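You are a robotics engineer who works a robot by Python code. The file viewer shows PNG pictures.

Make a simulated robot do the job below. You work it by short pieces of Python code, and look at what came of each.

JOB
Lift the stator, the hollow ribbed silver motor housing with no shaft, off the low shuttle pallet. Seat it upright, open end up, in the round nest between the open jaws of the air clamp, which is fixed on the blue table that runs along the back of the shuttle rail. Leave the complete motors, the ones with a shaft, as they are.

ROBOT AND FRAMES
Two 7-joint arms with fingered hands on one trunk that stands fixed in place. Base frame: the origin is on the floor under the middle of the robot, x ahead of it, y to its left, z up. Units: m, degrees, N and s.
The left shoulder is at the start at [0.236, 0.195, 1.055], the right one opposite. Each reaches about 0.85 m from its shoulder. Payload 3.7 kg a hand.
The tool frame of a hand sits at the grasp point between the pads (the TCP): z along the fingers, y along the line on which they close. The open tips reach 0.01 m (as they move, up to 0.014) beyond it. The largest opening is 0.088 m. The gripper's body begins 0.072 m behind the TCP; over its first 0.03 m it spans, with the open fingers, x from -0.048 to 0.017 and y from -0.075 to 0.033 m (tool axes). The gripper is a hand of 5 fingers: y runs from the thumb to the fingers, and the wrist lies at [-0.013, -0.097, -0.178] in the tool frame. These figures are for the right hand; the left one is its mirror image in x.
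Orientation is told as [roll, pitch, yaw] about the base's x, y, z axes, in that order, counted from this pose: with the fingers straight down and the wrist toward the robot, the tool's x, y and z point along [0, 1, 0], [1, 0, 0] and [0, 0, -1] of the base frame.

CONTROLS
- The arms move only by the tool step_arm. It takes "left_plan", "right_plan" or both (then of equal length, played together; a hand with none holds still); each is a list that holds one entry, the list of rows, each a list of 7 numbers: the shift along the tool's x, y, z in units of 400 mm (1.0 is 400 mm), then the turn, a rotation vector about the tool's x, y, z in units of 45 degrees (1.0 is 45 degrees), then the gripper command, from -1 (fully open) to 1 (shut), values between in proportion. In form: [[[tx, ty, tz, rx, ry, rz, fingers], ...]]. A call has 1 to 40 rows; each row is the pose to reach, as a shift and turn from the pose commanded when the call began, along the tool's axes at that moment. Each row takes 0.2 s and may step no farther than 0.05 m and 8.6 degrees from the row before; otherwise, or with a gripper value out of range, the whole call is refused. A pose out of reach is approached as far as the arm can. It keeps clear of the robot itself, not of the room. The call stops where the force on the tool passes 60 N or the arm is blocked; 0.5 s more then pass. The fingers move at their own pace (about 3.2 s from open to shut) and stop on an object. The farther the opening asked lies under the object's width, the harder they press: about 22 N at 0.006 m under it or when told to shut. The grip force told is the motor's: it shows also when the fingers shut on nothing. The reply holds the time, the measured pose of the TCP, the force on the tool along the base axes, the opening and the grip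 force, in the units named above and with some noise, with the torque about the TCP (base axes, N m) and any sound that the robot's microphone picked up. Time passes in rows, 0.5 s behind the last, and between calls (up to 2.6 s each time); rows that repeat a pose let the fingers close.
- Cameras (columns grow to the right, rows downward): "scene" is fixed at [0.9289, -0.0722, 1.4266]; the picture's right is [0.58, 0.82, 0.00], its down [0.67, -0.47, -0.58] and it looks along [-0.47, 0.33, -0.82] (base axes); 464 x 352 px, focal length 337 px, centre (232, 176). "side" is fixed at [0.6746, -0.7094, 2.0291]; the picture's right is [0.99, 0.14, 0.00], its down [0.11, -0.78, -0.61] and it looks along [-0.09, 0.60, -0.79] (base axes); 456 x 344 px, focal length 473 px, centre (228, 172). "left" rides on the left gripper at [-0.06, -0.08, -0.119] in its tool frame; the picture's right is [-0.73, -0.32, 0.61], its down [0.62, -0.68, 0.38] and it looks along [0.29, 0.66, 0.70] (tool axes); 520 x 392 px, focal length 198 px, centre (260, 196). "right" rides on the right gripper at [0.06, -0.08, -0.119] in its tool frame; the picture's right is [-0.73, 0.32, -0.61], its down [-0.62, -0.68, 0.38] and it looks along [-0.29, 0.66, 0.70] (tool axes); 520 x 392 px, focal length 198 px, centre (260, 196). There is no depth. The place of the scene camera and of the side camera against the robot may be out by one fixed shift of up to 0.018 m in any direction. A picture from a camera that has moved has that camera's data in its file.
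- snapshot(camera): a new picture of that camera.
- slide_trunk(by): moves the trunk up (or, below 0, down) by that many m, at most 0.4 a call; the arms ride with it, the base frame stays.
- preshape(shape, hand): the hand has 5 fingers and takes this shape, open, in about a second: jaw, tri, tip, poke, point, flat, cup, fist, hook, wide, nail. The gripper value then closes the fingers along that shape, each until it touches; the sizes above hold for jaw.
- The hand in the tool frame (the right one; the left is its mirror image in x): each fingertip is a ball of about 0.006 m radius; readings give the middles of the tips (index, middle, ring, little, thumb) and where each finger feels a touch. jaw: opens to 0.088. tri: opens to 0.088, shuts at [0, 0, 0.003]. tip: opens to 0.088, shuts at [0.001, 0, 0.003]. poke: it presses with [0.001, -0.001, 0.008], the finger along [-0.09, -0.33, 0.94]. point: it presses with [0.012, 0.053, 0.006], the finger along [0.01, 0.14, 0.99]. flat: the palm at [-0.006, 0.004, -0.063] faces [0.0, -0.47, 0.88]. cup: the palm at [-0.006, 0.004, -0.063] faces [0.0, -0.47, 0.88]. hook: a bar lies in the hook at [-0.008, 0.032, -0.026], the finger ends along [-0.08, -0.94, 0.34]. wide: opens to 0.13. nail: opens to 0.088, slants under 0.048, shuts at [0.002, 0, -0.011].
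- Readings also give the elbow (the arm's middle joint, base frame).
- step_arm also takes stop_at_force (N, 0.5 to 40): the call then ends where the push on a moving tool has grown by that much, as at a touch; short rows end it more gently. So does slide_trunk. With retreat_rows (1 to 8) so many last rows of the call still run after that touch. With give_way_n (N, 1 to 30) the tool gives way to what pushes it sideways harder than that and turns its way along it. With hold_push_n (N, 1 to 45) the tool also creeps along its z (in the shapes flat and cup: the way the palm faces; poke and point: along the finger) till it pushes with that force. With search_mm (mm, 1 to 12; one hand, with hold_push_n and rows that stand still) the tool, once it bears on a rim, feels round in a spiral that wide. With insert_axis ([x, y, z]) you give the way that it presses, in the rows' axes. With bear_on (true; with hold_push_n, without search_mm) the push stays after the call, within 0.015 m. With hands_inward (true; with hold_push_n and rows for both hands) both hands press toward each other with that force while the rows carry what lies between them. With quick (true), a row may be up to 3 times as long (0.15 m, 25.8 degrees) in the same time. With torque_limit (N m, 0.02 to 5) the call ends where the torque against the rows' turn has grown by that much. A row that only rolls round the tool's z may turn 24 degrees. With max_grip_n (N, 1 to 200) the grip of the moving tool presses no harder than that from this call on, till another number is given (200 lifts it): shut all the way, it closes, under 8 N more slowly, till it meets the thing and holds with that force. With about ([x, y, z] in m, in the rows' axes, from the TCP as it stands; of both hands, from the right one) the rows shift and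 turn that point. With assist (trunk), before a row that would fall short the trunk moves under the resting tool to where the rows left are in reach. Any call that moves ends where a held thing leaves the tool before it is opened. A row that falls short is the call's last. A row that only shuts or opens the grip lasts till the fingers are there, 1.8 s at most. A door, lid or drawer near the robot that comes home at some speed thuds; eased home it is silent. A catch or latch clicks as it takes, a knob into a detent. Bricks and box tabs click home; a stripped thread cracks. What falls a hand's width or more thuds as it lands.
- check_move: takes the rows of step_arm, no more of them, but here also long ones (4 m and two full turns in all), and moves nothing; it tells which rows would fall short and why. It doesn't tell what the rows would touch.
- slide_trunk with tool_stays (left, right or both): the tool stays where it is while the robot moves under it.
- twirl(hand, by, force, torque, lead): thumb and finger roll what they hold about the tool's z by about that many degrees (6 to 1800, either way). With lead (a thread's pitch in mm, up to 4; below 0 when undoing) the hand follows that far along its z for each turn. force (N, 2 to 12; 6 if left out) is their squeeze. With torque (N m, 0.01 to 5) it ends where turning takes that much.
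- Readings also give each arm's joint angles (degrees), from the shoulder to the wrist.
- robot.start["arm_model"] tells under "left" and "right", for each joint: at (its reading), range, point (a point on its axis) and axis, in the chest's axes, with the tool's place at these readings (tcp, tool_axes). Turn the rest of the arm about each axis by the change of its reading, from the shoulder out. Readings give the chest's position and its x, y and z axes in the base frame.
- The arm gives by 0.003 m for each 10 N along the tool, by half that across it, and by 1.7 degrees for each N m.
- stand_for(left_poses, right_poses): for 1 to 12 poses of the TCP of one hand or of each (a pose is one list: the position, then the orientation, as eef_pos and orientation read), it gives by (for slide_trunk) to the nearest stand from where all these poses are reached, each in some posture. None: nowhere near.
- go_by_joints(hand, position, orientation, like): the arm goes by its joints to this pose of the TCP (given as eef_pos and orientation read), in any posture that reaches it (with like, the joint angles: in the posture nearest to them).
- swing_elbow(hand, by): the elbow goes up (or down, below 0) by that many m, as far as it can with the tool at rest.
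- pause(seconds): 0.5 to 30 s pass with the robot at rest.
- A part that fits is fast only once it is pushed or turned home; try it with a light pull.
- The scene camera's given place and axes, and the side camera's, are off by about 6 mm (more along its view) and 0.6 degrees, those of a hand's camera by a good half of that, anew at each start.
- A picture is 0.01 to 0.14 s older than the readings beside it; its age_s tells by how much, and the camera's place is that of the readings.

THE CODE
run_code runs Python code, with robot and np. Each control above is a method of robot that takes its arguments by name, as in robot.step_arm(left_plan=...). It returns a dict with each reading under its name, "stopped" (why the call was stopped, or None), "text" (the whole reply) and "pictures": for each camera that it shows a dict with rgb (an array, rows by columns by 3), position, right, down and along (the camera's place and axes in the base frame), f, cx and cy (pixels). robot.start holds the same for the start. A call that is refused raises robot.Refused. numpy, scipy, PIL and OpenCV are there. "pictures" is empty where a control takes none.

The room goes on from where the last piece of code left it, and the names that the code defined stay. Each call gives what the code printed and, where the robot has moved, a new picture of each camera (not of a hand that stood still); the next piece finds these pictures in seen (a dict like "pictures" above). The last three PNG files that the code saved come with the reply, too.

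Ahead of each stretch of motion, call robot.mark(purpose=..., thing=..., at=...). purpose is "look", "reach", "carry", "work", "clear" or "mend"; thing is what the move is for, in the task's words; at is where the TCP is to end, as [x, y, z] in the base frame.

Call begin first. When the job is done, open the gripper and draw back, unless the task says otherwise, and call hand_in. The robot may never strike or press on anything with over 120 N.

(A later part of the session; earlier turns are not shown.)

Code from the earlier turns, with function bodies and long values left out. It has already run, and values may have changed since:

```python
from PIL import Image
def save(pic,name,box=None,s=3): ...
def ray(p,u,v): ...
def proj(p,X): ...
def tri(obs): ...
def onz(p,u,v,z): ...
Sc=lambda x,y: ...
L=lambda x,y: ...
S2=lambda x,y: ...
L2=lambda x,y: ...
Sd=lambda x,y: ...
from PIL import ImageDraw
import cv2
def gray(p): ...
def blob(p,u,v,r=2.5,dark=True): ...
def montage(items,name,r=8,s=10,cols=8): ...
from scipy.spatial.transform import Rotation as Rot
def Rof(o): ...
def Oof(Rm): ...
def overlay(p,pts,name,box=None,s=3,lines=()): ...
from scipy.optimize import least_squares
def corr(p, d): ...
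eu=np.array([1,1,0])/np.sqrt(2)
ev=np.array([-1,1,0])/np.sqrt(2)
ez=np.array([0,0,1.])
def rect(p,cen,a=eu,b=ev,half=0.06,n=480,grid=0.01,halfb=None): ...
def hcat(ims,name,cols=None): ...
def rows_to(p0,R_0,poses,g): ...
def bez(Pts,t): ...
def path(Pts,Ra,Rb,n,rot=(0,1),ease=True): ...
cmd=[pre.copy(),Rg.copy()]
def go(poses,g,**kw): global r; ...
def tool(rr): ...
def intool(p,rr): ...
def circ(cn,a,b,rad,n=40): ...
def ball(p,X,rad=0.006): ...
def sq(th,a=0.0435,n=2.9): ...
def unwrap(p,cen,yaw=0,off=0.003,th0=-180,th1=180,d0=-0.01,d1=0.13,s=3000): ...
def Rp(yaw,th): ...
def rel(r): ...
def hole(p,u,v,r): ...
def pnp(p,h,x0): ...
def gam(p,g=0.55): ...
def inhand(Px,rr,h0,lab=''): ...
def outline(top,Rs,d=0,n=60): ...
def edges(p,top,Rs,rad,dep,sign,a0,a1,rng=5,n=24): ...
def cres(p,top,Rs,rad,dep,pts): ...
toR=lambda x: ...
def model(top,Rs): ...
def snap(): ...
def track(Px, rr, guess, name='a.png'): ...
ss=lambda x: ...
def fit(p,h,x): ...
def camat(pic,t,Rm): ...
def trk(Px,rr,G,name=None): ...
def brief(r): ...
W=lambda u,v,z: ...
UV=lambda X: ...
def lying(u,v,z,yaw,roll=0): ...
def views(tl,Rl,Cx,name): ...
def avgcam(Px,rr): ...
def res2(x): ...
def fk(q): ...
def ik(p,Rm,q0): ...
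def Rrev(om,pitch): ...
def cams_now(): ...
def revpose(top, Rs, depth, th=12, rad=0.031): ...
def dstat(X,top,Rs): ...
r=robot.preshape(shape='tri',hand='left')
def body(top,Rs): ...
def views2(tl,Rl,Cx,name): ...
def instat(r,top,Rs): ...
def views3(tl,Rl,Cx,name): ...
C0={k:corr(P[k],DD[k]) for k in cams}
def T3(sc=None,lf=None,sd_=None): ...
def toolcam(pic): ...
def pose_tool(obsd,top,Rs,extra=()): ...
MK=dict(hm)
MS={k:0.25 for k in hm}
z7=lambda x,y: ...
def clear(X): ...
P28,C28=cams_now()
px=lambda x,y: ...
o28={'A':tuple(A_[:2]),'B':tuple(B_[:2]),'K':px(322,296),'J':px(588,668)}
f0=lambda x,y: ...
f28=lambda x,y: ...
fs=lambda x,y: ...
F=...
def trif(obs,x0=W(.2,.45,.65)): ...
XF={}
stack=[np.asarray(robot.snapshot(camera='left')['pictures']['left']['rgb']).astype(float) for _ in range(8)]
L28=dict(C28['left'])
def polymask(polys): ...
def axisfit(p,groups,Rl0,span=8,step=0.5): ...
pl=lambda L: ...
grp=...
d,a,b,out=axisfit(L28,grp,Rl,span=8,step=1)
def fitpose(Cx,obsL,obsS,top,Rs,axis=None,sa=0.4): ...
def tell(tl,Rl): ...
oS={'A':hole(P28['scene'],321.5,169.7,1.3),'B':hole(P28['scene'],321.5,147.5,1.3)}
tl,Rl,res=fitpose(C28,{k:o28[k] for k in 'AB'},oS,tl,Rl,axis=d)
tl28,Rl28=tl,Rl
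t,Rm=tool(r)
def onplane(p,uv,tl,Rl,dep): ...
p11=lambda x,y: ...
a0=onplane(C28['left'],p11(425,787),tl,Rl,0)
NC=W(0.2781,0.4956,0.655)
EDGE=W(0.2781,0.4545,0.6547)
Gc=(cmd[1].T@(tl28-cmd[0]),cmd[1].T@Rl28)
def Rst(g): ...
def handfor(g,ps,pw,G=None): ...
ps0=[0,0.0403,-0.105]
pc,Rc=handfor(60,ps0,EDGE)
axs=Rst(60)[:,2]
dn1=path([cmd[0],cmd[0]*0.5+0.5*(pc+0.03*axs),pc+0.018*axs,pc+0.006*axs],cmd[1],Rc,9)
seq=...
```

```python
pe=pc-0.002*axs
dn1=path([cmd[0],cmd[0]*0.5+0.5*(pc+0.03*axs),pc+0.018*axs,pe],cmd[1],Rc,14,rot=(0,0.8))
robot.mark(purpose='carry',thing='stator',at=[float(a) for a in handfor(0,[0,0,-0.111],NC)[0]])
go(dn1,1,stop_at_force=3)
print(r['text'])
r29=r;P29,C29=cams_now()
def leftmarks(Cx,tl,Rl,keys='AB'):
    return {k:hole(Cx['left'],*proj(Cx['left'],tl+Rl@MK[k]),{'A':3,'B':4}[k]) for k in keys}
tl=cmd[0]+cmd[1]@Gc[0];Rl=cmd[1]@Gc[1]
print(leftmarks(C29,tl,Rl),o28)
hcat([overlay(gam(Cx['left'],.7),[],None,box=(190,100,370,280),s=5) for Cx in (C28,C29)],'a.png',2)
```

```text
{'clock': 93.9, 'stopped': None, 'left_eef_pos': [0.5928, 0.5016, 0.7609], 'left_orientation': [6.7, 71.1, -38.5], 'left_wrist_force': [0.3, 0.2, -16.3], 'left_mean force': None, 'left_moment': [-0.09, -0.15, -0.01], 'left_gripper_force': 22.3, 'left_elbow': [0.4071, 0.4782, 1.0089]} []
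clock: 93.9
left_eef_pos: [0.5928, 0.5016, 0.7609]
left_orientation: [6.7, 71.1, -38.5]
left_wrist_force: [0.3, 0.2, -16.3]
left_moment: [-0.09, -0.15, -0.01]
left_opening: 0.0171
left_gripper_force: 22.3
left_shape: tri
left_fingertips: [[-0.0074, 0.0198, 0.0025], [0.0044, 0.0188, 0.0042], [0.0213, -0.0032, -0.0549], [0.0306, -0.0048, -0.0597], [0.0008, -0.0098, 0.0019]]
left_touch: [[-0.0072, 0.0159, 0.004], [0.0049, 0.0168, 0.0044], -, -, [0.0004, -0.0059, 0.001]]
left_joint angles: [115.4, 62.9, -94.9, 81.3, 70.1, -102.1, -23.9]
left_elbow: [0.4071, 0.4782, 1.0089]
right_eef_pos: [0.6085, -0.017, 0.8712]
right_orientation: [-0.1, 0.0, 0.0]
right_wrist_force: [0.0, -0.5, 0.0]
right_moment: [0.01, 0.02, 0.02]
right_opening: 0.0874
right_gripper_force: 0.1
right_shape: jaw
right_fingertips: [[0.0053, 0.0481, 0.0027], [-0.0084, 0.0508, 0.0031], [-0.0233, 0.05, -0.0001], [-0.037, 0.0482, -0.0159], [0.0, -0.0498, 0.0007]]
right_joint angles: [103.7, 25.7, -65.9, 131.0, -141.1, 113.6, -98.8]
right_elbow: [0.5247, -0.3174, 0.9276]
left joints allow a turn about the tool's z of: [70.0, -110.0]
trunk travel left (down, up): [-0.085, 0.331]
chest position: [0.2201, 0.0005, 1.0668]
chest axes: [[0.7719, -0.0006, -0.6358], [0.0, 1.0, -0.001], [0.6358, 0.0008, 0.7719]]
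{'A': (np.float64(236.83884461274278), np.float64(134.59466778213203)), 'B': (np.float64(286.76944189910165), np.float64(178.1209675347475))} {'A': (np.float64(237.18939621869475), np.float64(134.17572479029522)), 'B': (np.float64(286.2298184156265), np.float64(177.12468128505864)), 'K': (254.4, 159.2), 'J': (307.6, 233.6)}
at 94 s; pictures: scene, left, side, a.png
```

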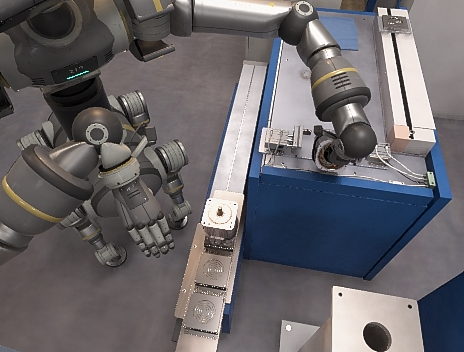

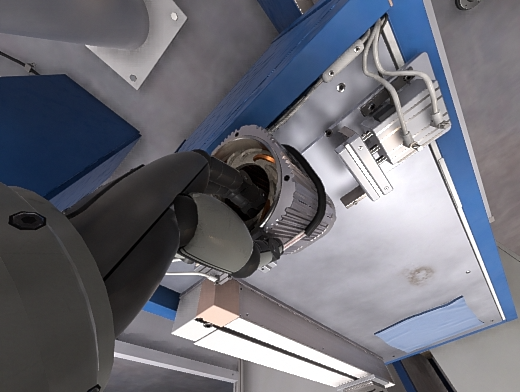

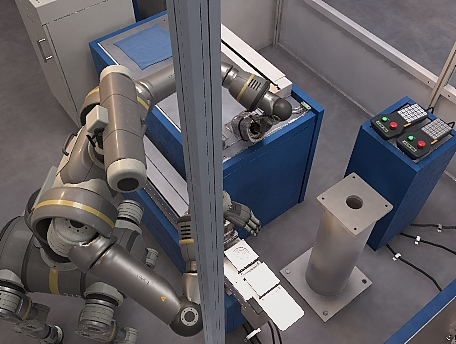

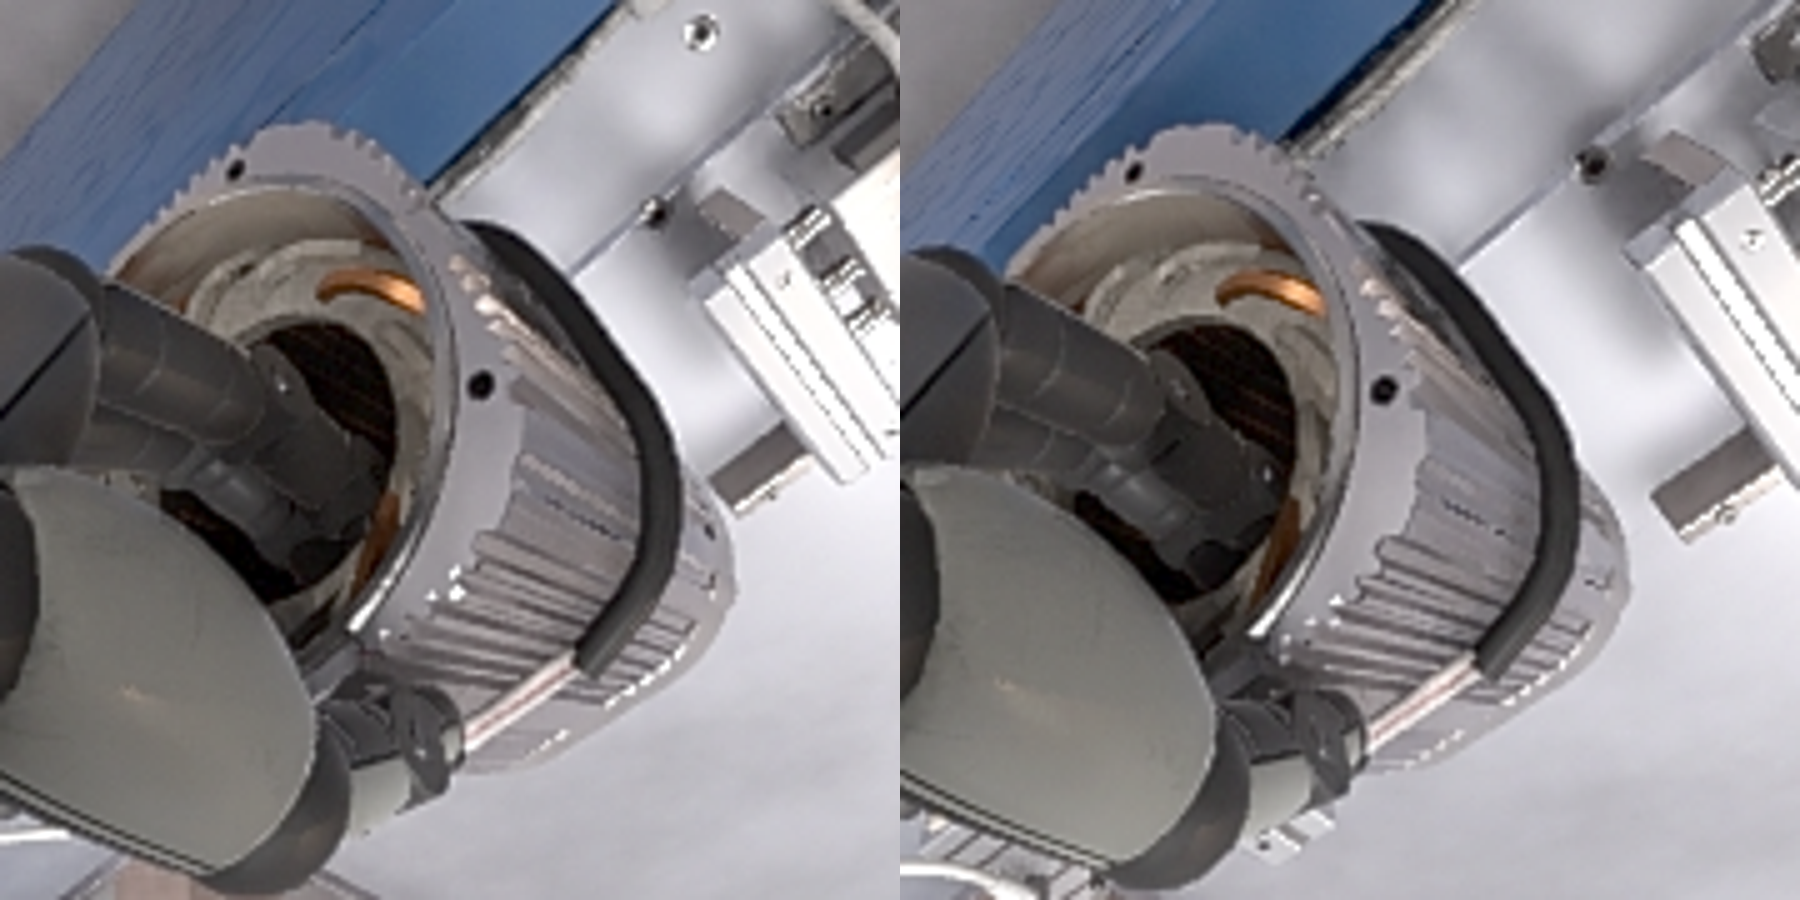

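```python
g8=lambda p:np.clip(np.asarray(gam(p,.7)['rgb']).astype(float).mean(2),0,255).astype(np.uint8)
# marks on the stator, taken from picture 28
def onside(p,uv,tl,Rl,off=0):
    best=None
    for dep in np.arange(0,0.1,0.0005):
        q=onplane(p,uv,tl,Rl,dep);e=abs(np.hypot(*q[:2])-sq(np.arctan2(q[1],q[0]),0.0438,3.1)-off)
        if best is None or e<best[0]: best=(e,q)
    return best[1]
TM={'A':(o28['A'],MK['A']),'B':(o28['B'],MK['B']),
 'K':(o28['K'],onplane(C28['left'],o28['K'],tl28,Rl28,0.0107)),
 'K2':(p11(203,705),onplane(C28['left'],p11(203,705),tl28,Rl28,0.0107)),
 'R0':(p11(405,795),onplane(C28['left'],p11(405,795),tl28,Rl28,0)),
 'J':(p11(622,1068),onplane(C28['left'],p11(622,1068),tl28,Rl28,0.0445)),
 'R1':(p11(860,992),onplane(C28['left'],p11(860,992),tl28,Rl28,0.09)),
 'F1':(p11(905,890),onplane(C28['left'],p11(905,890),tl28,Rl28,0.09)),
 'F2':(p11(902,785),onplane(C28['left'],p11(902,785),tl28,Rl28,0.09))}
for k in TM:
    MK['t'+k]=TM[k][1];MS['t'+k]=0.35
def match(pa,uva,pb,uvb,hw=5,sr=4,up=8):
    def cut(p,uv,h):
        s=np.arange(-h*up,h*up+1)/up;X,Y=np.meshgrid(uv[0]-.5+s,uv[1]-.5+s)
        return cv2.remap(np.minimum(g8(p),215).astype(np.float32),X.astype(np.float32),Y.astype(np.float32),cv2.INTER_CUBIC)
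    c=cv2.matchTemplate(cut(pb,uvb,hw+sr),cut(pa,uva,hw),cv2.TM_CCOEFF_NORMED);j,i=np.unravel_index(c.argmax(),c.shape)
    return (uvb[0]+i/up-sr,uvb[1]+j/up-sr),c.max()
def trackst(Px,Cx,tl,Rl,scene='AB',ribs=True):
    for it in range(2):
        ob={}
        for k in TM:
            if k in 'AB': continue
            uv,sc=match(L28,TM[k][0],Cx['left'],proj(Cx['left'],tl+Rl@TM[k][1]),sr=5-2*it)
            if sc>0.7: ob['t'+k]=uv
        ob.update(leftmarks(Cx,tl,Rl))
        tl,Rl,res=fitpose(Cx,ob,{},tl,Rl)
    print(list(ob),res.round(1));tell(tl,Rl)
    if ribs:
        gp=[[[tuple(proj(Cx['left'],tl+Rl@q)) for q in P3_] for P3_ in grp3]]
        d,a,b,out=axisfit(Cx['left'],gp,Rl,span=2.5,step=0.5);print('rib corr',a,b)
    for k in scene:
        u=proj(Cx['scene'],tl+Rl@MK[k]);print('scene',k,(np.array(hole(Px['scene'],*u,1.3))-u).round(2))
    return tl,Rl
grp3=[[onside(C28['left'],uv,tl28,Rl28) for uv in P_] for P_ in grp[0]]
tl29,Rl29=trackst(P29,C29,tl,Rl)
def gaps(tl,Rl):
    print('plate edge in stator',(Rl.T@(EDGE-tl)).round(4),'ring inner corner',(Rl.T@(NC-0.030*ev+0.0035*ez-tl)).round(4))
    print('foot edge',(UV(tl+Rl@[0,.0443,-.105])-UV(NC)).round(4),'boss near',(UV(tl+Rl@[0,.029,-.111])-UV(NC)).round(4),'boss centre',(UV(tl+Rl@[0,0,-.111])-UV(NC)).round(4))
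gaps(tl29,Rl29);instat(r,tl29,Rl29)
def clampcheck(Cx):
    for k in ('jh1','jh2','ts','c1','c2','es','bs'):
        uv0=[o[1] for o in F[k] if o[0] is C28['left']][0];u=proj(Cx['left'],XF[k]);uv,sc=match(L28,uv0,Cx['left'],u,hw=3,sr=3)
        print(k,u.round(1),round(float(sc),2),(UV(onz(Cx['left'],*uv,XF[k][2]))-UV(XF[k])).round(4)[:2])
clampcheck(C29)
```

```text
['tK', 'tK2', 'tR0', 'tJ', 'tR1', 'tF1', 'tF2', 'A', 'B'] [-0.   0.  -0.4 -0.8  0.3  0.2 -0.1 -0.   0.3 -0.3 -0.  -0.3 -0.   0.8 -0.1  0.1  0.   0.2]
top [0.2787 0.384  0.7398] boss [0.2794 0.4794 0.6831] lean to -v 59.3  to +u -0.3 roll 0.1
rib corr 0.5 -0.5
scene A [ 0.17 -0.11]
scene B [0.03 0.11]
plate edge in stator [ 0.0013  0.0371 -0.1041] ring inner corner [ 0.0013  0.0282 -0.1117]
foot edge [ 0.0013 -0.044  -0.0069] boss near [ 0.0013 -0.031   0.0031] boss centre [ 0.0013 -0.0162  0.0281]
TCP [-0.0026, -0.0376, -0.0219] tips [[0.0041, -0.0185, -0.0285], [-0.0077, -0.0202, -0.0298], [-0.0236, -0.03, 0.0327], [-0.0328, -0.0309, 0.0379], [-0.0031, -0.0476, -0.0217]]
touch [[0.004, -0.0226, -0.0292], [-0.0081, -0.0222, -0.0296], None, None, [-0.0028, -0.0436, -0.0216]]
raw [[-0.0074, 0.0198, 0.0025], [0.0044, 0.0188, 0.0042], [0.0213, -0.0032, -0.0549], [0.0306, -0.0048, -0.0597], [0.0008, -0.0098, 0.0019]] [[-0.0072, 0.0159, 0.004], [0.0049, 0.0168, 0.0044], None, None, [0.0004, -0.0059, 0.001]]
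jh1 [360.8 148.2] 0.62 [-0.0007 -0.0022]
jh2 [386.9 188.8] 0.75 [ 0.0003 -0.0008]
ts [341.5  87.2] 0.87 [0.0007 0.0004]
c1 [331.2  73.4] 0.75 [ 0.0002 -0.0003]
c2 [356.9  49.2] 0.85 [0.0004 0.0002]
es [328.8 134. ] 0.6 [ 0.0025 -0.0008]
bs [356.1 203.4] 0.74 [ 0.0003 -0.0015]
at 94 s; pictures: none, as the robot has not moved
```

```python
Gc=(cmd[1].T@(tl29-cmd[0]),cmd[1].T@Rl29)
def blend(poses):
    # start from the commanded pose, fade the first offset out
    p0,R0_=poses[0];dp=cmd[0]-p0;rv=Rot.from_matrix(cmd[1]@R0_.T).as_rotvec();n=len(poses)-1
    return [(p+dp*(1-ss(i/n)),Rot.from_rotvec(rv*(1-ss(i/n))).as_matrix()@R) for i,(p,R) in enumerate(poses)][1:]
n=8;seq=[]
for i in range(n+1):
    e=ss(i/n);e1=ss(min(1,i/n*1.5))
    seq.append(handfor(59.3-6.3*e,[0,0.0371+0.0034*e1,-0.1041+0.003*e],EDGE+0.0003*eu))
go(blend(seq),1,stop_at_force=4)
print(r['stopped'],r['left_wrist_force'],r['left_moment'],r['left_touch'])
r30=r;P30,C30=cams_now()
tl30,Rl30=trackst(P30,C30,cmd[0]+cmd[1]@Gc[0],cmd[1]@Gc[1]);gaps(tl30,Rl30);instat(r,tl30,Rl30)
```

```text
{'clock': 95.9, 'stopped': None, 'left_eef_pos': [0.5819, 0.5127, 0.7653], 'left_orientation': [4.4, 64.5, -40.0], 'left_wrist_force': [1.9, -1.2, -14.8], 'left_mean force': None, 'left_moment': [-0.16, -0.22, -0.02], 'left_gripper_force': 22.2, 'left_elbow': [0.3807, 0.4954, 1.0147]} []
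None [1.9, -1.2, -14.8] [-0.16, -0.22, -0.02] [[-0.0074, 0.0154, 0.0039], [0.0053, 0.0167, 0.0054], None, None, [0.0006, -0.0066, 0.0005]]
['tK', 'tK2', 'tJ', 'tR1', 'tF2', 'A', 'B'] [-0.   0.  -0.7  0.4 -0.   1.1  1.8  1.  -2.2 -2.2  0.8 -0.  -0.  -0.4]
top [0.2783 0.3972 0.751 ] boss [0.2788 0.4833 0.6809] lean to -v 50.9  to +u -0.3 roll 0.0
rib corr 0.0 -0.5
scene A [ 0.37 -0.45]
scene B [ 0.42 -0.28]
plate edge in stator [ 0.0007  0.0385 -0.1052] ring inner corner [ 0.0007  0.0286 -0.1114]
foot edge [ 0.0007 -0.0449 -0.0047] boss near [ 0.0007 -0.0306  0.0034] boss centre [ 0.0007 -0.0123  0.0259]
TCP [-0.0032, -0.0365, -0.0222] tips [[0.0035, -0.0198, -0.0296], [-0.0082, -0.0195, -0.0308], [-0.0247, -0.0274, 0.0319], [-0.034, -0.0282, 0.037], [-0.0044, -0.0475, -0.0219]]
touch [[0.0037, -0.0223, -0.0297], [-0.009, -0.0218, -0.0314], None, None, [-0.0035, -0.0431, -0.0212]]
raw [[-0.0073, 0.0178, 0.0032], [0.0044, 0.0188, 0.0042], [0.0213, -0.0032, -0.0549], [0.0306, -0.0048, -0.0597], [0.0016, -0.0107, 0.0023]] [[-0.0074, 0.0154, 0.0039], [0.0053, 0.0167, 0.0054], None, None, [0.0006, -0.0066, 0.0005]]
at 96 s; pictures: scene, left, side
```

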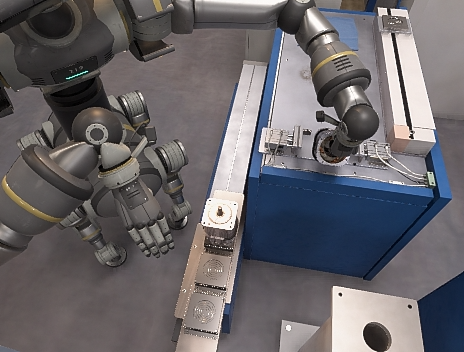

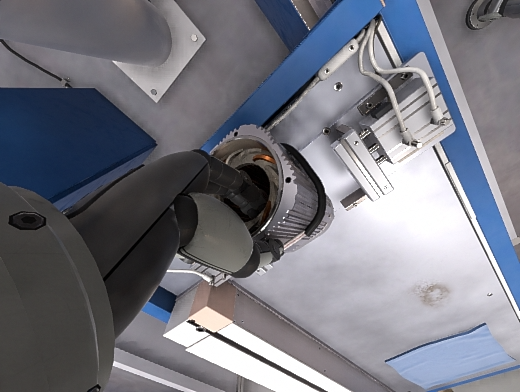

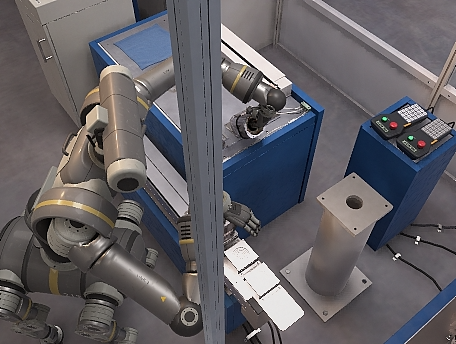

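```python
Gc=(cmd[1].T@(tl30-cmd[0]),cmd[1].T@Rl30)
n=12;seq=[]
for i in range(n+1):
    e=ss(i/n);e1=ss(min(1,i/n*2.5))
    seq.append(handfor(50.9-17.9*e,[0,0.0385+0.0030*e1,-0.1052+0.0015*e],EDGE))
go(blend(seq),1)
print(r['stopped'],r['left_wrist_force'],r['left_moment'],r['left_touch'])
r31=r;P31,C31=cams_now()
tl31,Rl31=trackst(P31,C31,cmd[0]+cmd[1]@Gc[0],cmd[1]@Gc[1]);gaps(tl31,Rl31);instat(r,tl31,Rl31)
def wrench(tl,Rl):
    t,Rm=tool(r);Fc=np.array(r['left_wrist_force'])+16.1*ez;Mc=np.array(r['left_moment'])-np.cross(tl-0.058*Rl[:,2]-t,-16.1*ez)
    B=np.stack([eu,ev,ez]);f=B@Fc;m=B@Mc;dz=NC[2]-t[2]
    print('contact force uvz',f.round(1),'moment',m.round(2),'line meets plate at du,dv',np.round([(dz*f[0]-m[1])/f[2]+(t-NC)@eu,(m[0]+dz*f[1])/f[2]+(t-NC)@ev],4))
wrench(tl31,Rl31)
def nestviews(Cx,tl,Rl,name='a.png'):
    ims=[];ring=[circ(NC,eu,ev,0.03)]
    for cm,hw in(('scene',36),('side',36)):
        u,v=proj(Cx[cm],NC+0.04*ez).astype(int);ims.append(overlay(gam(Cx[cm],.85),[tl+Rl@MK[k] for k in 'ABCD'],None,box=(u-hw,v-hw,u+hw,v+hw),s=12,lines=body(tl,Rl)[:4]+ring))
    ims.append(overlay(gam(Cx['left'],.7),[tl+Rl@TM[k][1] for k in TM],None,box=(200,100,372,272),s=5,lines=body(tl,Rl)[:4]+ring))
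    ims.append(overlay(gam(Cx['left'],.8),[],None,box=(200,100,372,272),s=5))
    hcat(ims,name,2)
nestviews(C31,tl31,Rl31)
```

```text
{'clock': 98.5, 'stopped': None, 'left_eef_pos': [0.5531, 0.5395, 0.7651], 'left_orientation': [2.2, 47.0, -42.0], 'left_wrist_force': [3.3, -1.6, -11.4], 'left_mean force': None, 'left_moment': [-0.16, -0.2, 0.05], 'left_gripper_force': 22.0, 'left_elbow': [0.3057, 0.5202, 1.0368]} []
None [3.3, -1.6, -11.4] [-0.16, -0.2, 0.05] [[-0.0066, 0.0146, 0.003], [0.0056, 0.016, 0.0057], None, None, [0.0008, -0.0078, 0.0015]]
['tK', 'tK2', 'tJ', 'A', 'B'] [-0.3 -0.   0.1  1.4 -0.1 -0.4  0.3 -0.1 -0.1 -0.5]
top [0.278  0.4343 0.7647] boss [0.2786 0.494  0.6711] lean to -v 32.5  to +u -0.3 roll 0.6
rib corr 0.0 0.5
scene A [-0.01 -0.18]
scene B [ 0.16 -0.04]
plate edge in stator [ 0.0009  0.0421 -0.1035] ring inner corner [ 0.0008  0.0307 -0.1063]
foot edge [ 0.0009 -0.0421 -0.0027] boss near [ 0.0008 -0.026   0.0005] boss centre [ 0.0005 -0.0016  0.0161]
TCP [-0.0024, -0.036, -0.0225] tips [[0.0045, -0.0197, -0.0306], [-0.0066, -0.0196, -0.031], [-0.0237, -0.0259, 0.0315], [-0.033, -0.0265, 0.0366], [-0.0025, -0.0482, -0.0215]]
touch [[0.0039, -0.0225, -0.0291], [-0.0084, -0.0221, -0.032], None, None, [-0.003, -0.044, -0.022]]
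raw [[-0.0073, 0.0177, 0.0037], [0.0038, 0.0181, 0.0041], [0.0213, -0.0032, -0.0549], [0.0306, -0.0048, -0.0597], [0.0004, -0.012, 0.0021]] [[-0.0066, 0.0146, 0.003], [0.0056, 0.016, 0.0057], None, None, [0.0008, -0.0078, 0.0015]]
contact force uvz [ 1.2 -3.5  4.7] moment [-0.44  0.    0.05] line meets plate at du,dv [-0.0263 -0.0305]
at 99 s; pictures: scene, left, side, a.png
```

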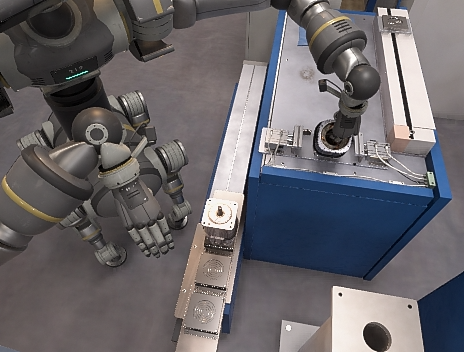

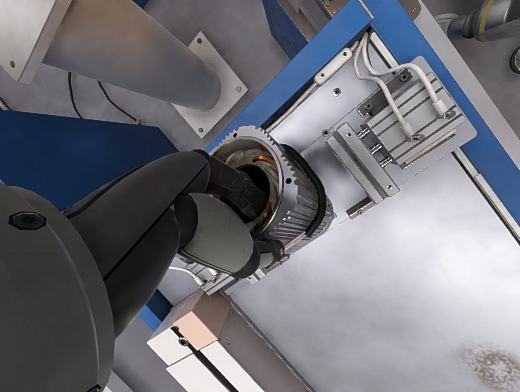

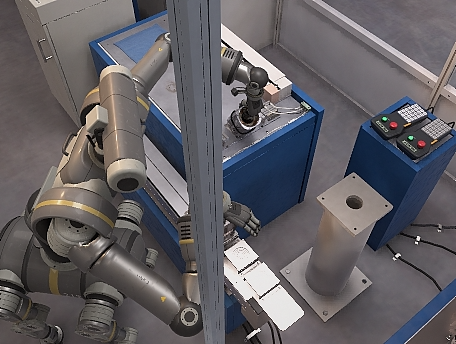

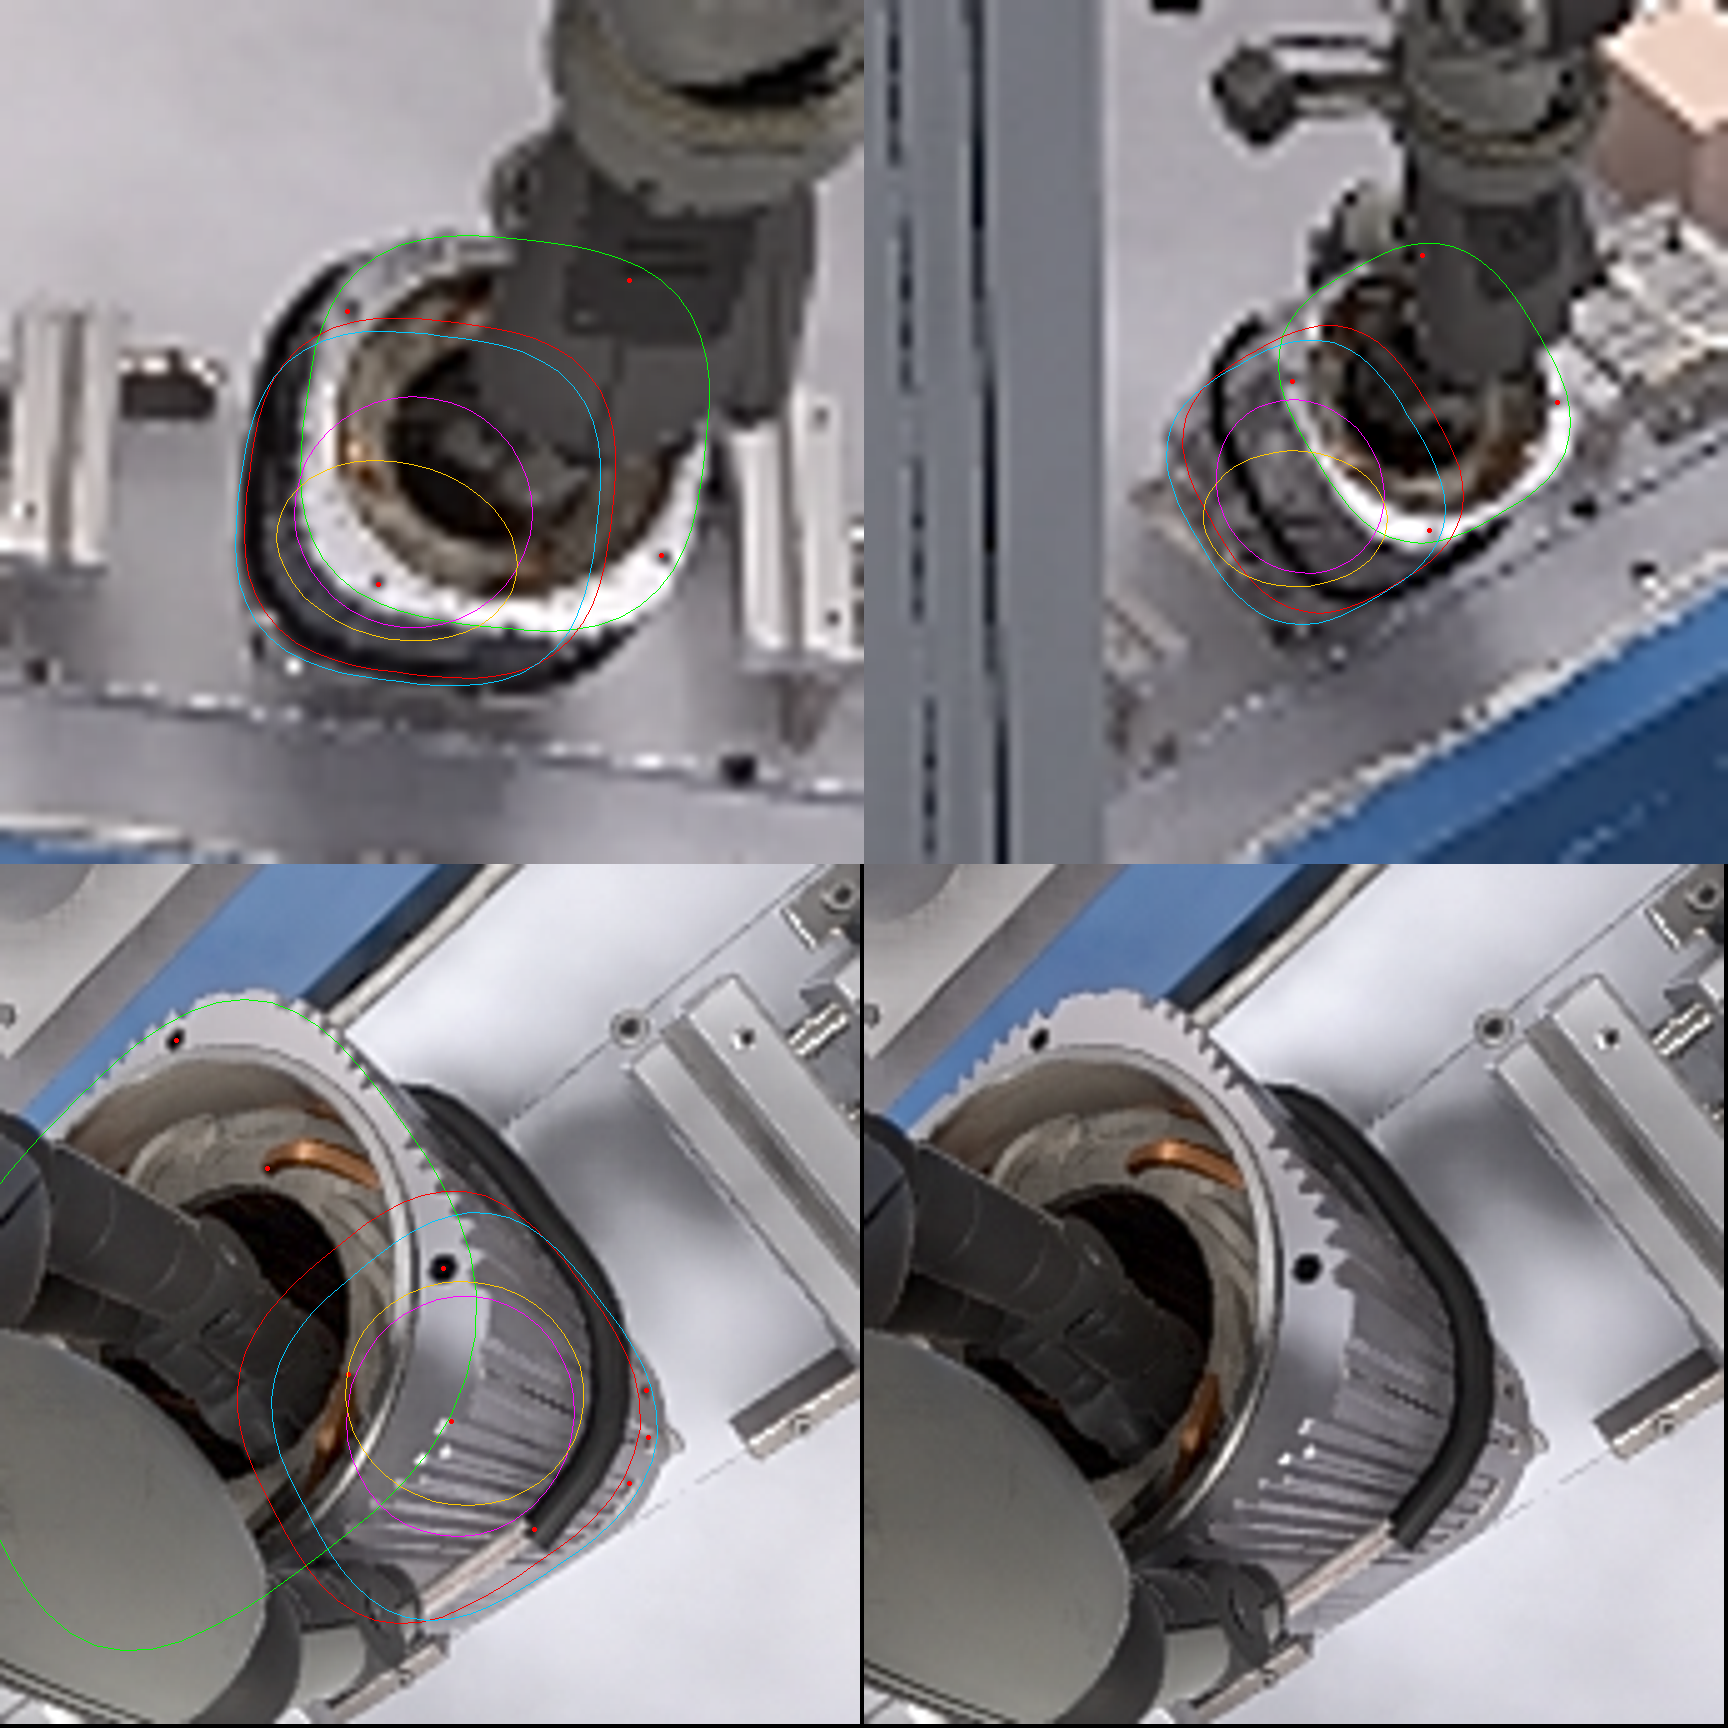

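```python
s1=robot.snapshot(camera='left');print([k for k in s1]);print(s1['text'][:600])
def stackpic(cam,Cx,n=8):
    p=dict(Cx[cam]);p['rgb']=np.mean([np.asarray(robot.snapshot(camera=cam)['pictures'][cam]['rgb']).astype(float) for _ in range(n)],0);return p
L31=stackpic('left',C31);S31=stackpic('scene',C31)
im=overlay(gam(L31,1.2),[XF[k] for k in XF]+[NC-0.036*eu+0.042*ev],'a.png',box=(290,30,450,270),s=7)
overlay(gam(L31,1.2),[NC-0.036*eu+0.042*ev],'b.png',box=(315,190,375,240),s=18)
clampcheck(C31)
```

```text
['stopped', 'text', 'taken', 'pictures']
taken
jh1 [347.8 133.5] 0.76 [-0.0004  0.0016]
jh2 [389.1 186.2] 0.6 [-0.0006  0.0008]
ts [335.9  90.4] 0.76 [0.0001 0.0019]
c1 [321.3  74.8] 0.65 [0.0002 0.0009]
c2 [343.5  53.5] 0.73 [0.0002 0.0014]
es [325.9 133.8] 0.62 [-0.0002 -0.0021]
bs [360.2 211.2] 0.74 [-0.0001  0.0031]
at 99 s; pictures: a.png, b.png
```

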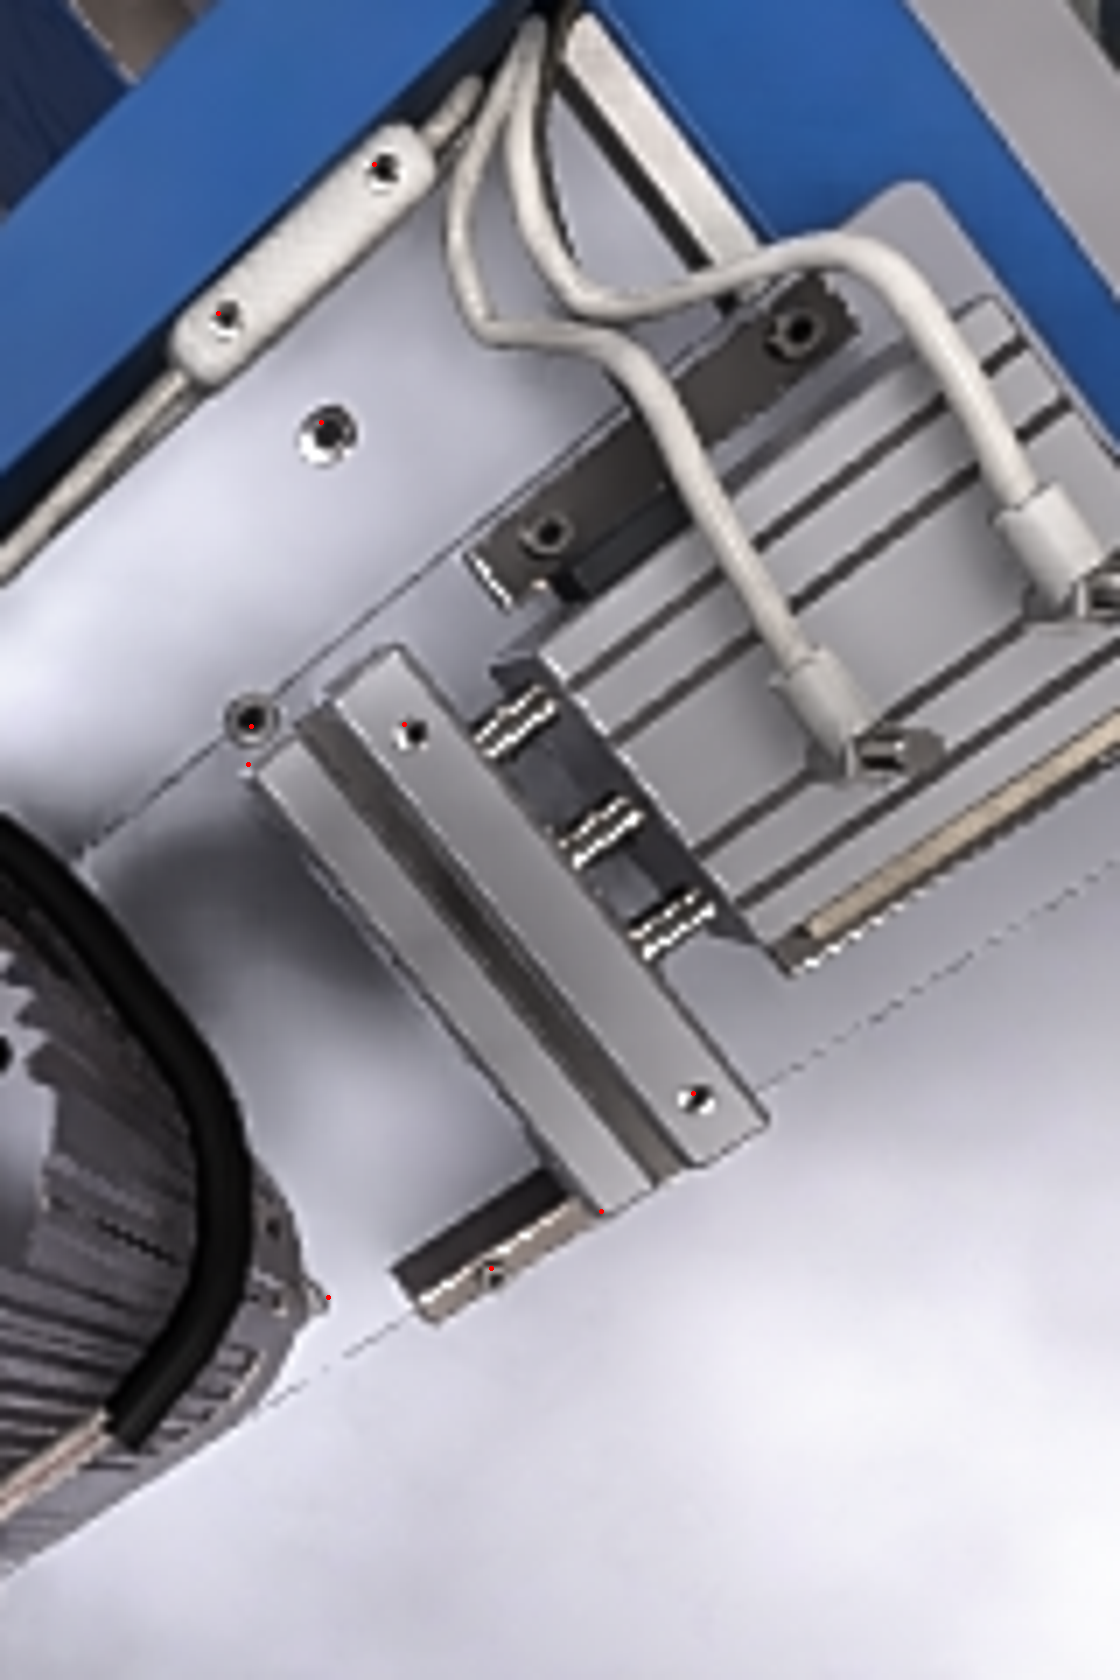

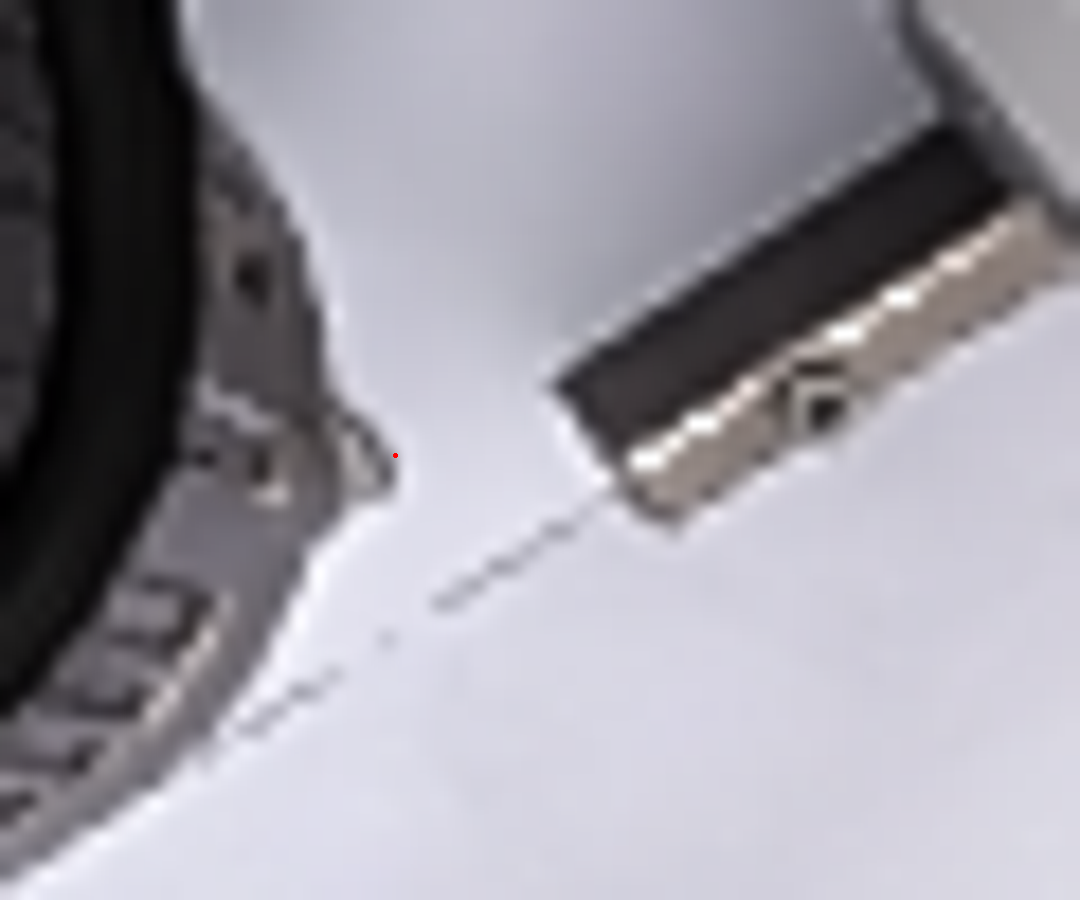

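```python
f31=lambda x,y:(290+x/7,30+y/7)
O31={'c2':f31(383,168),'c1':f31(227,317),'ts':f31(328,434),'jh1':f31(411,733),'jh2':f31(697,1099),'bs':f31(494,1278),'jc1':f31(254,773),'jc2':f31(606,1219)}
def moved(p,x):
    q=dict(p);Rr=Rot.from_rotvec(x[3:]).as_matrix();q['position']=np.array(p['position'])+x[:3]
    for k in ('right','down','along'): q[k]=Rr@np.array(p[k])
    return q
def tie(p,O):
    s=least_squares(lambda x:np.concatenate([(proj(moved(p,x),XF[k])-np.array(uv))/0.35 for k,uv in O.items()]+[x[:3]/0.0007,x[3:]/np.radians(0.2)]),np.zeros(6),x_scale=0.01)
    print('cam corr',s.x[:3].round(4),np.degrees(s.x[3:]).round(2),s.fun.round(1));return moved(p,s.x)
C31t=dict(C31);C31t['left']=tie(L31,O31);C31t['scene']=S31
ob={'tK':match(L28,TM['K'][0],L31,proj(L31,tl31+Rl31@TM['K'][1]))[0],'tK2':match(L28,TM['K2'][0],L31,proj(L31,tl31+Rl31@TM['K2'][1]))[0],'tJ':match(L28,TM['J'][0],L31,proj(L31,tl31+Rl31@TM['J'][1]))[0],'tF2':(315+253/18,190+277/18),'tF1':(315+260/18,190+462/18)}
ob.update(leftmarks(C31,tl31,Rl31))
oS={k:hole(S31,*proj(S31,tl31+Rl31@MK[k]),1.3) for k in 'ABD'}
tl,Rl,res=fitpose(C31t,ob,oS,tl31,Rl31);print(res.round(1));tell(tl,Rl);gaps(tl,Rl)
gp=[[[tuple(proj(C31t['left'],tl+Rl@q)) for q in P3_] for P3_ in grp3]]
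d,a,b,out=axisfit(C31t['left'],gp,Rl,span=2,step=0.25);print('rib corr',a,b)
tl,Rl,res=fitpose(C31t,ob,oS,tl,Rl,axis=d,sa=0.5);print(res.round(1));tell(tl,Rl);gaps(tl,Rl)
X,res=trif([(C31t['left'],(315+398/18,190+484/18)),(C0['left'],f0(657,882)),(C0['scene'],fs(540,160))]);print('plate corner',(UV(X)-UV(NC)).round(4),res.round(1))
tl31t,Rl31t=tl,Rl
```

```text
cam corr [ 0.0004 -0.0005 -0.0002] [-0.08 -0.12  0.19] [-0.3  1.2 -0.6  1.  -0.  -2.1 -0.2 -0.6  0.6  1.3  0.4 -0.8  0.1 -0.7 -0.2  0.1  0.5 -0.7 -0.3 -0.4 -0.6  0.9]
[-0.5  0.1 -0.2  1.9 -0.5  0.4  0.1  0.9  0.2 -1.4  0.3 -0.3  0.3 -0.7  0.1  1.2 -0.6  0.8 -0.8 -0.3]
top [0.278  0.4335 0.7648] boss [0.279  0.4931 0.6712] lean to -v 32.5  to +u -0.5 roll 0.8
plate edge in stator [ 0.0015  0.0414 -0.1042] ring inner corner [ 0.0013  0.03   -0.1069]
foot edge [ 0.0015 -0.0431 -0.0025] boss near [ 0.0013 -0.0269  0.0006] boss centre [ 0.0009 -0.0025  0.0162]
rib corr -0.5 0.5
[-0.5  0.1 -0.3  1.9 -0.4  0.4  0.3  0.9  0.4 -1.4  0.4 -0.2  0.  -0.7  0.1  1.2 -0.6  0.8 -0.9 -0.3 -1.2 -0.1  0.5]
top [0.278  0.4335 0.7648] boss [0.2789 0.4932 0.6712] lean to -v 32.5  to +u -0.5 roll 0.8
plate edge in stator [ 0.0014  0.0415 -0.1041] ring inner corner [ 0.0012  0.0301 -0.1068]
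foot edge [ 0.0014 -0.043  -0.0026] boss near [ 0.0012 -0.0268  0.0006] boss centre [ 0.0008 -0.0024  0.0162]
plate corner [-0.0353  0.042   0.0009] [-0.1 -0.1  0.   0.1  0.  -0.2]
at 99 s; pictures: none, as the robot has not moved
```

```python
p0,R0c=cmd[0].copy(),cmd[1].copy()
Pp=p0+R0c@np.array([0,0.004,0.003])      # middle of the pinch
Bn=tl31+Rl31@np.array([0,0.029,-0.111])+0.001*Rl31[:,1]
Ru=lambda a:Rot.from_rotvec(np.radians(a)*eu).as_matrix()
n=20;seq=[]
for i in range(1,n+1):
    a=ss(min(1,i/5));e=ss(np.clip((i-4)/(n-4),0,1));b=ss(np.clip((i-3)/7,0,1))
    P1_=Pp+a*(0.0022*Rl31[:,1]-0.0005*Rl31[:,2])-0.0008*a*(1-e)*eu
    d_=P1_-Bn;d_=d_*(1-0.0025*b/np.linalg.norm(d_))
    P2_=Bn+Ru(-27.5*e)@d_;Rh=Ru(-27.5*e-4*a)@R0c
    seq.append((P2_-Rh@np.array([0,0.004,0.003]),Rh))
print(UV(seq[-1][0]),Oof(seq[-1][1]))
go(seq,1)
print(r['stopped'],r['left_wrist_force'],r['left_moment'],r['left_touch'])
r32=r;P32,C32=cams_now()
tl=Bn+Ru(-27.5)@(tl31-Bn);Rl=Ru(-27.5)@Rl31
tl32,Rl32=trackst(P32,C32,tl,Rl,scene='ABD');gaps(tl32,Rl32);instat(r,tl32,Rl32);wrench(tl32,Rl32)
nestviews(C32,tl32,Rl32)
```

```text
[0.2816 0.5239 0.7463] [  0.3646  15.4665 -42.7833]
{'clock': 102.7, 'stopped': None, 'left_eef_pos': [0.5202, 0.5745, 0.746], 'left_orientation': [0.4, 15.8, -42.7], 'left_wrist_force': [1.4, -0.8, -7.8], 'left_mean force': None, 'left_moment': [-0.05, -0.05, -0.01], 'left_gripper_force': 21.9, 'left_elbow': [0.2225, 0.5289, 1.0593]} []
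None [1.4, -0.8, -7.8] [-0.05, -0.05, -0.01] [[-0.006, 0.0127, 0.0041], [0.0048, 0.0142, 0.0042], None, None, [0.0024, -0.0092, 0.0012]]
['tK', 'tK2', 'tR0', 'tJ', 'tR1', 'A', 'B'] [ 0.6 -0.5 -1.7  6.1 -2.1 -2.5  0.7 -0.5 -0.4 -1.   0.4 -0.3  1.8 -0.7]
top [0.2773 0.4876 0.7654] boss [0.2789 0.4976 0.6549] lean to -v 5.2  to +u -0.8 roll -1.9
rib corr 0.0 0.5
scene A [ 0.48 -0.07]
scene B [ 0.25 -0.  ]
scene D [0.29 0.41]
plate edge in stator [-0.0007  0.0429 -0.1073] ring inner corner [-0.0003  0.0315 -0.1045]
foot edge [-0.0007 -0.0426  0.0018] boss near [-0.0002 -0.0269 -0.0027] boss centre [ 0.0008  0.002  -0.0001]
TCP [-0.0028, -0.0354, -0.0227] tips [[0.0019, -0.0209, -0.0285], [-0.0079, -0.0196, -0.0292], [-0.0251, -0.03, 0.0316], [-0.0344, -0.0313, 0.0365], [-0.0046, -0.0484, -0.0223]]
touch [[0.0024, -0.0233, -0.0291], [-0.0085, -0.0226, -0.0295], None, None, [-0.0046, -0.0449, -0.0222]]
raw [[-0.0057, 0.015, 0.0031], [0.004, 0.0171, 0.0033], [0.0213, -0.0032, -0.0549], [0.0306, -0.0048, -0.0597], [0.0027, -0.0127, 0.0019]] [[-0.006, 0.0127, 0.0041], [0.0048, 0.0142, 0.0042], None, None, [0.0024, -0.0092, 0.0012]]
contact force uvz [ 0.4 -1.6  8.3] moment [-0.59  0.06 -0.01] line meets plate at du,dv [-0.0079 -0.0243]
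at 103 s; pictures: scene, left, side, a.png
```

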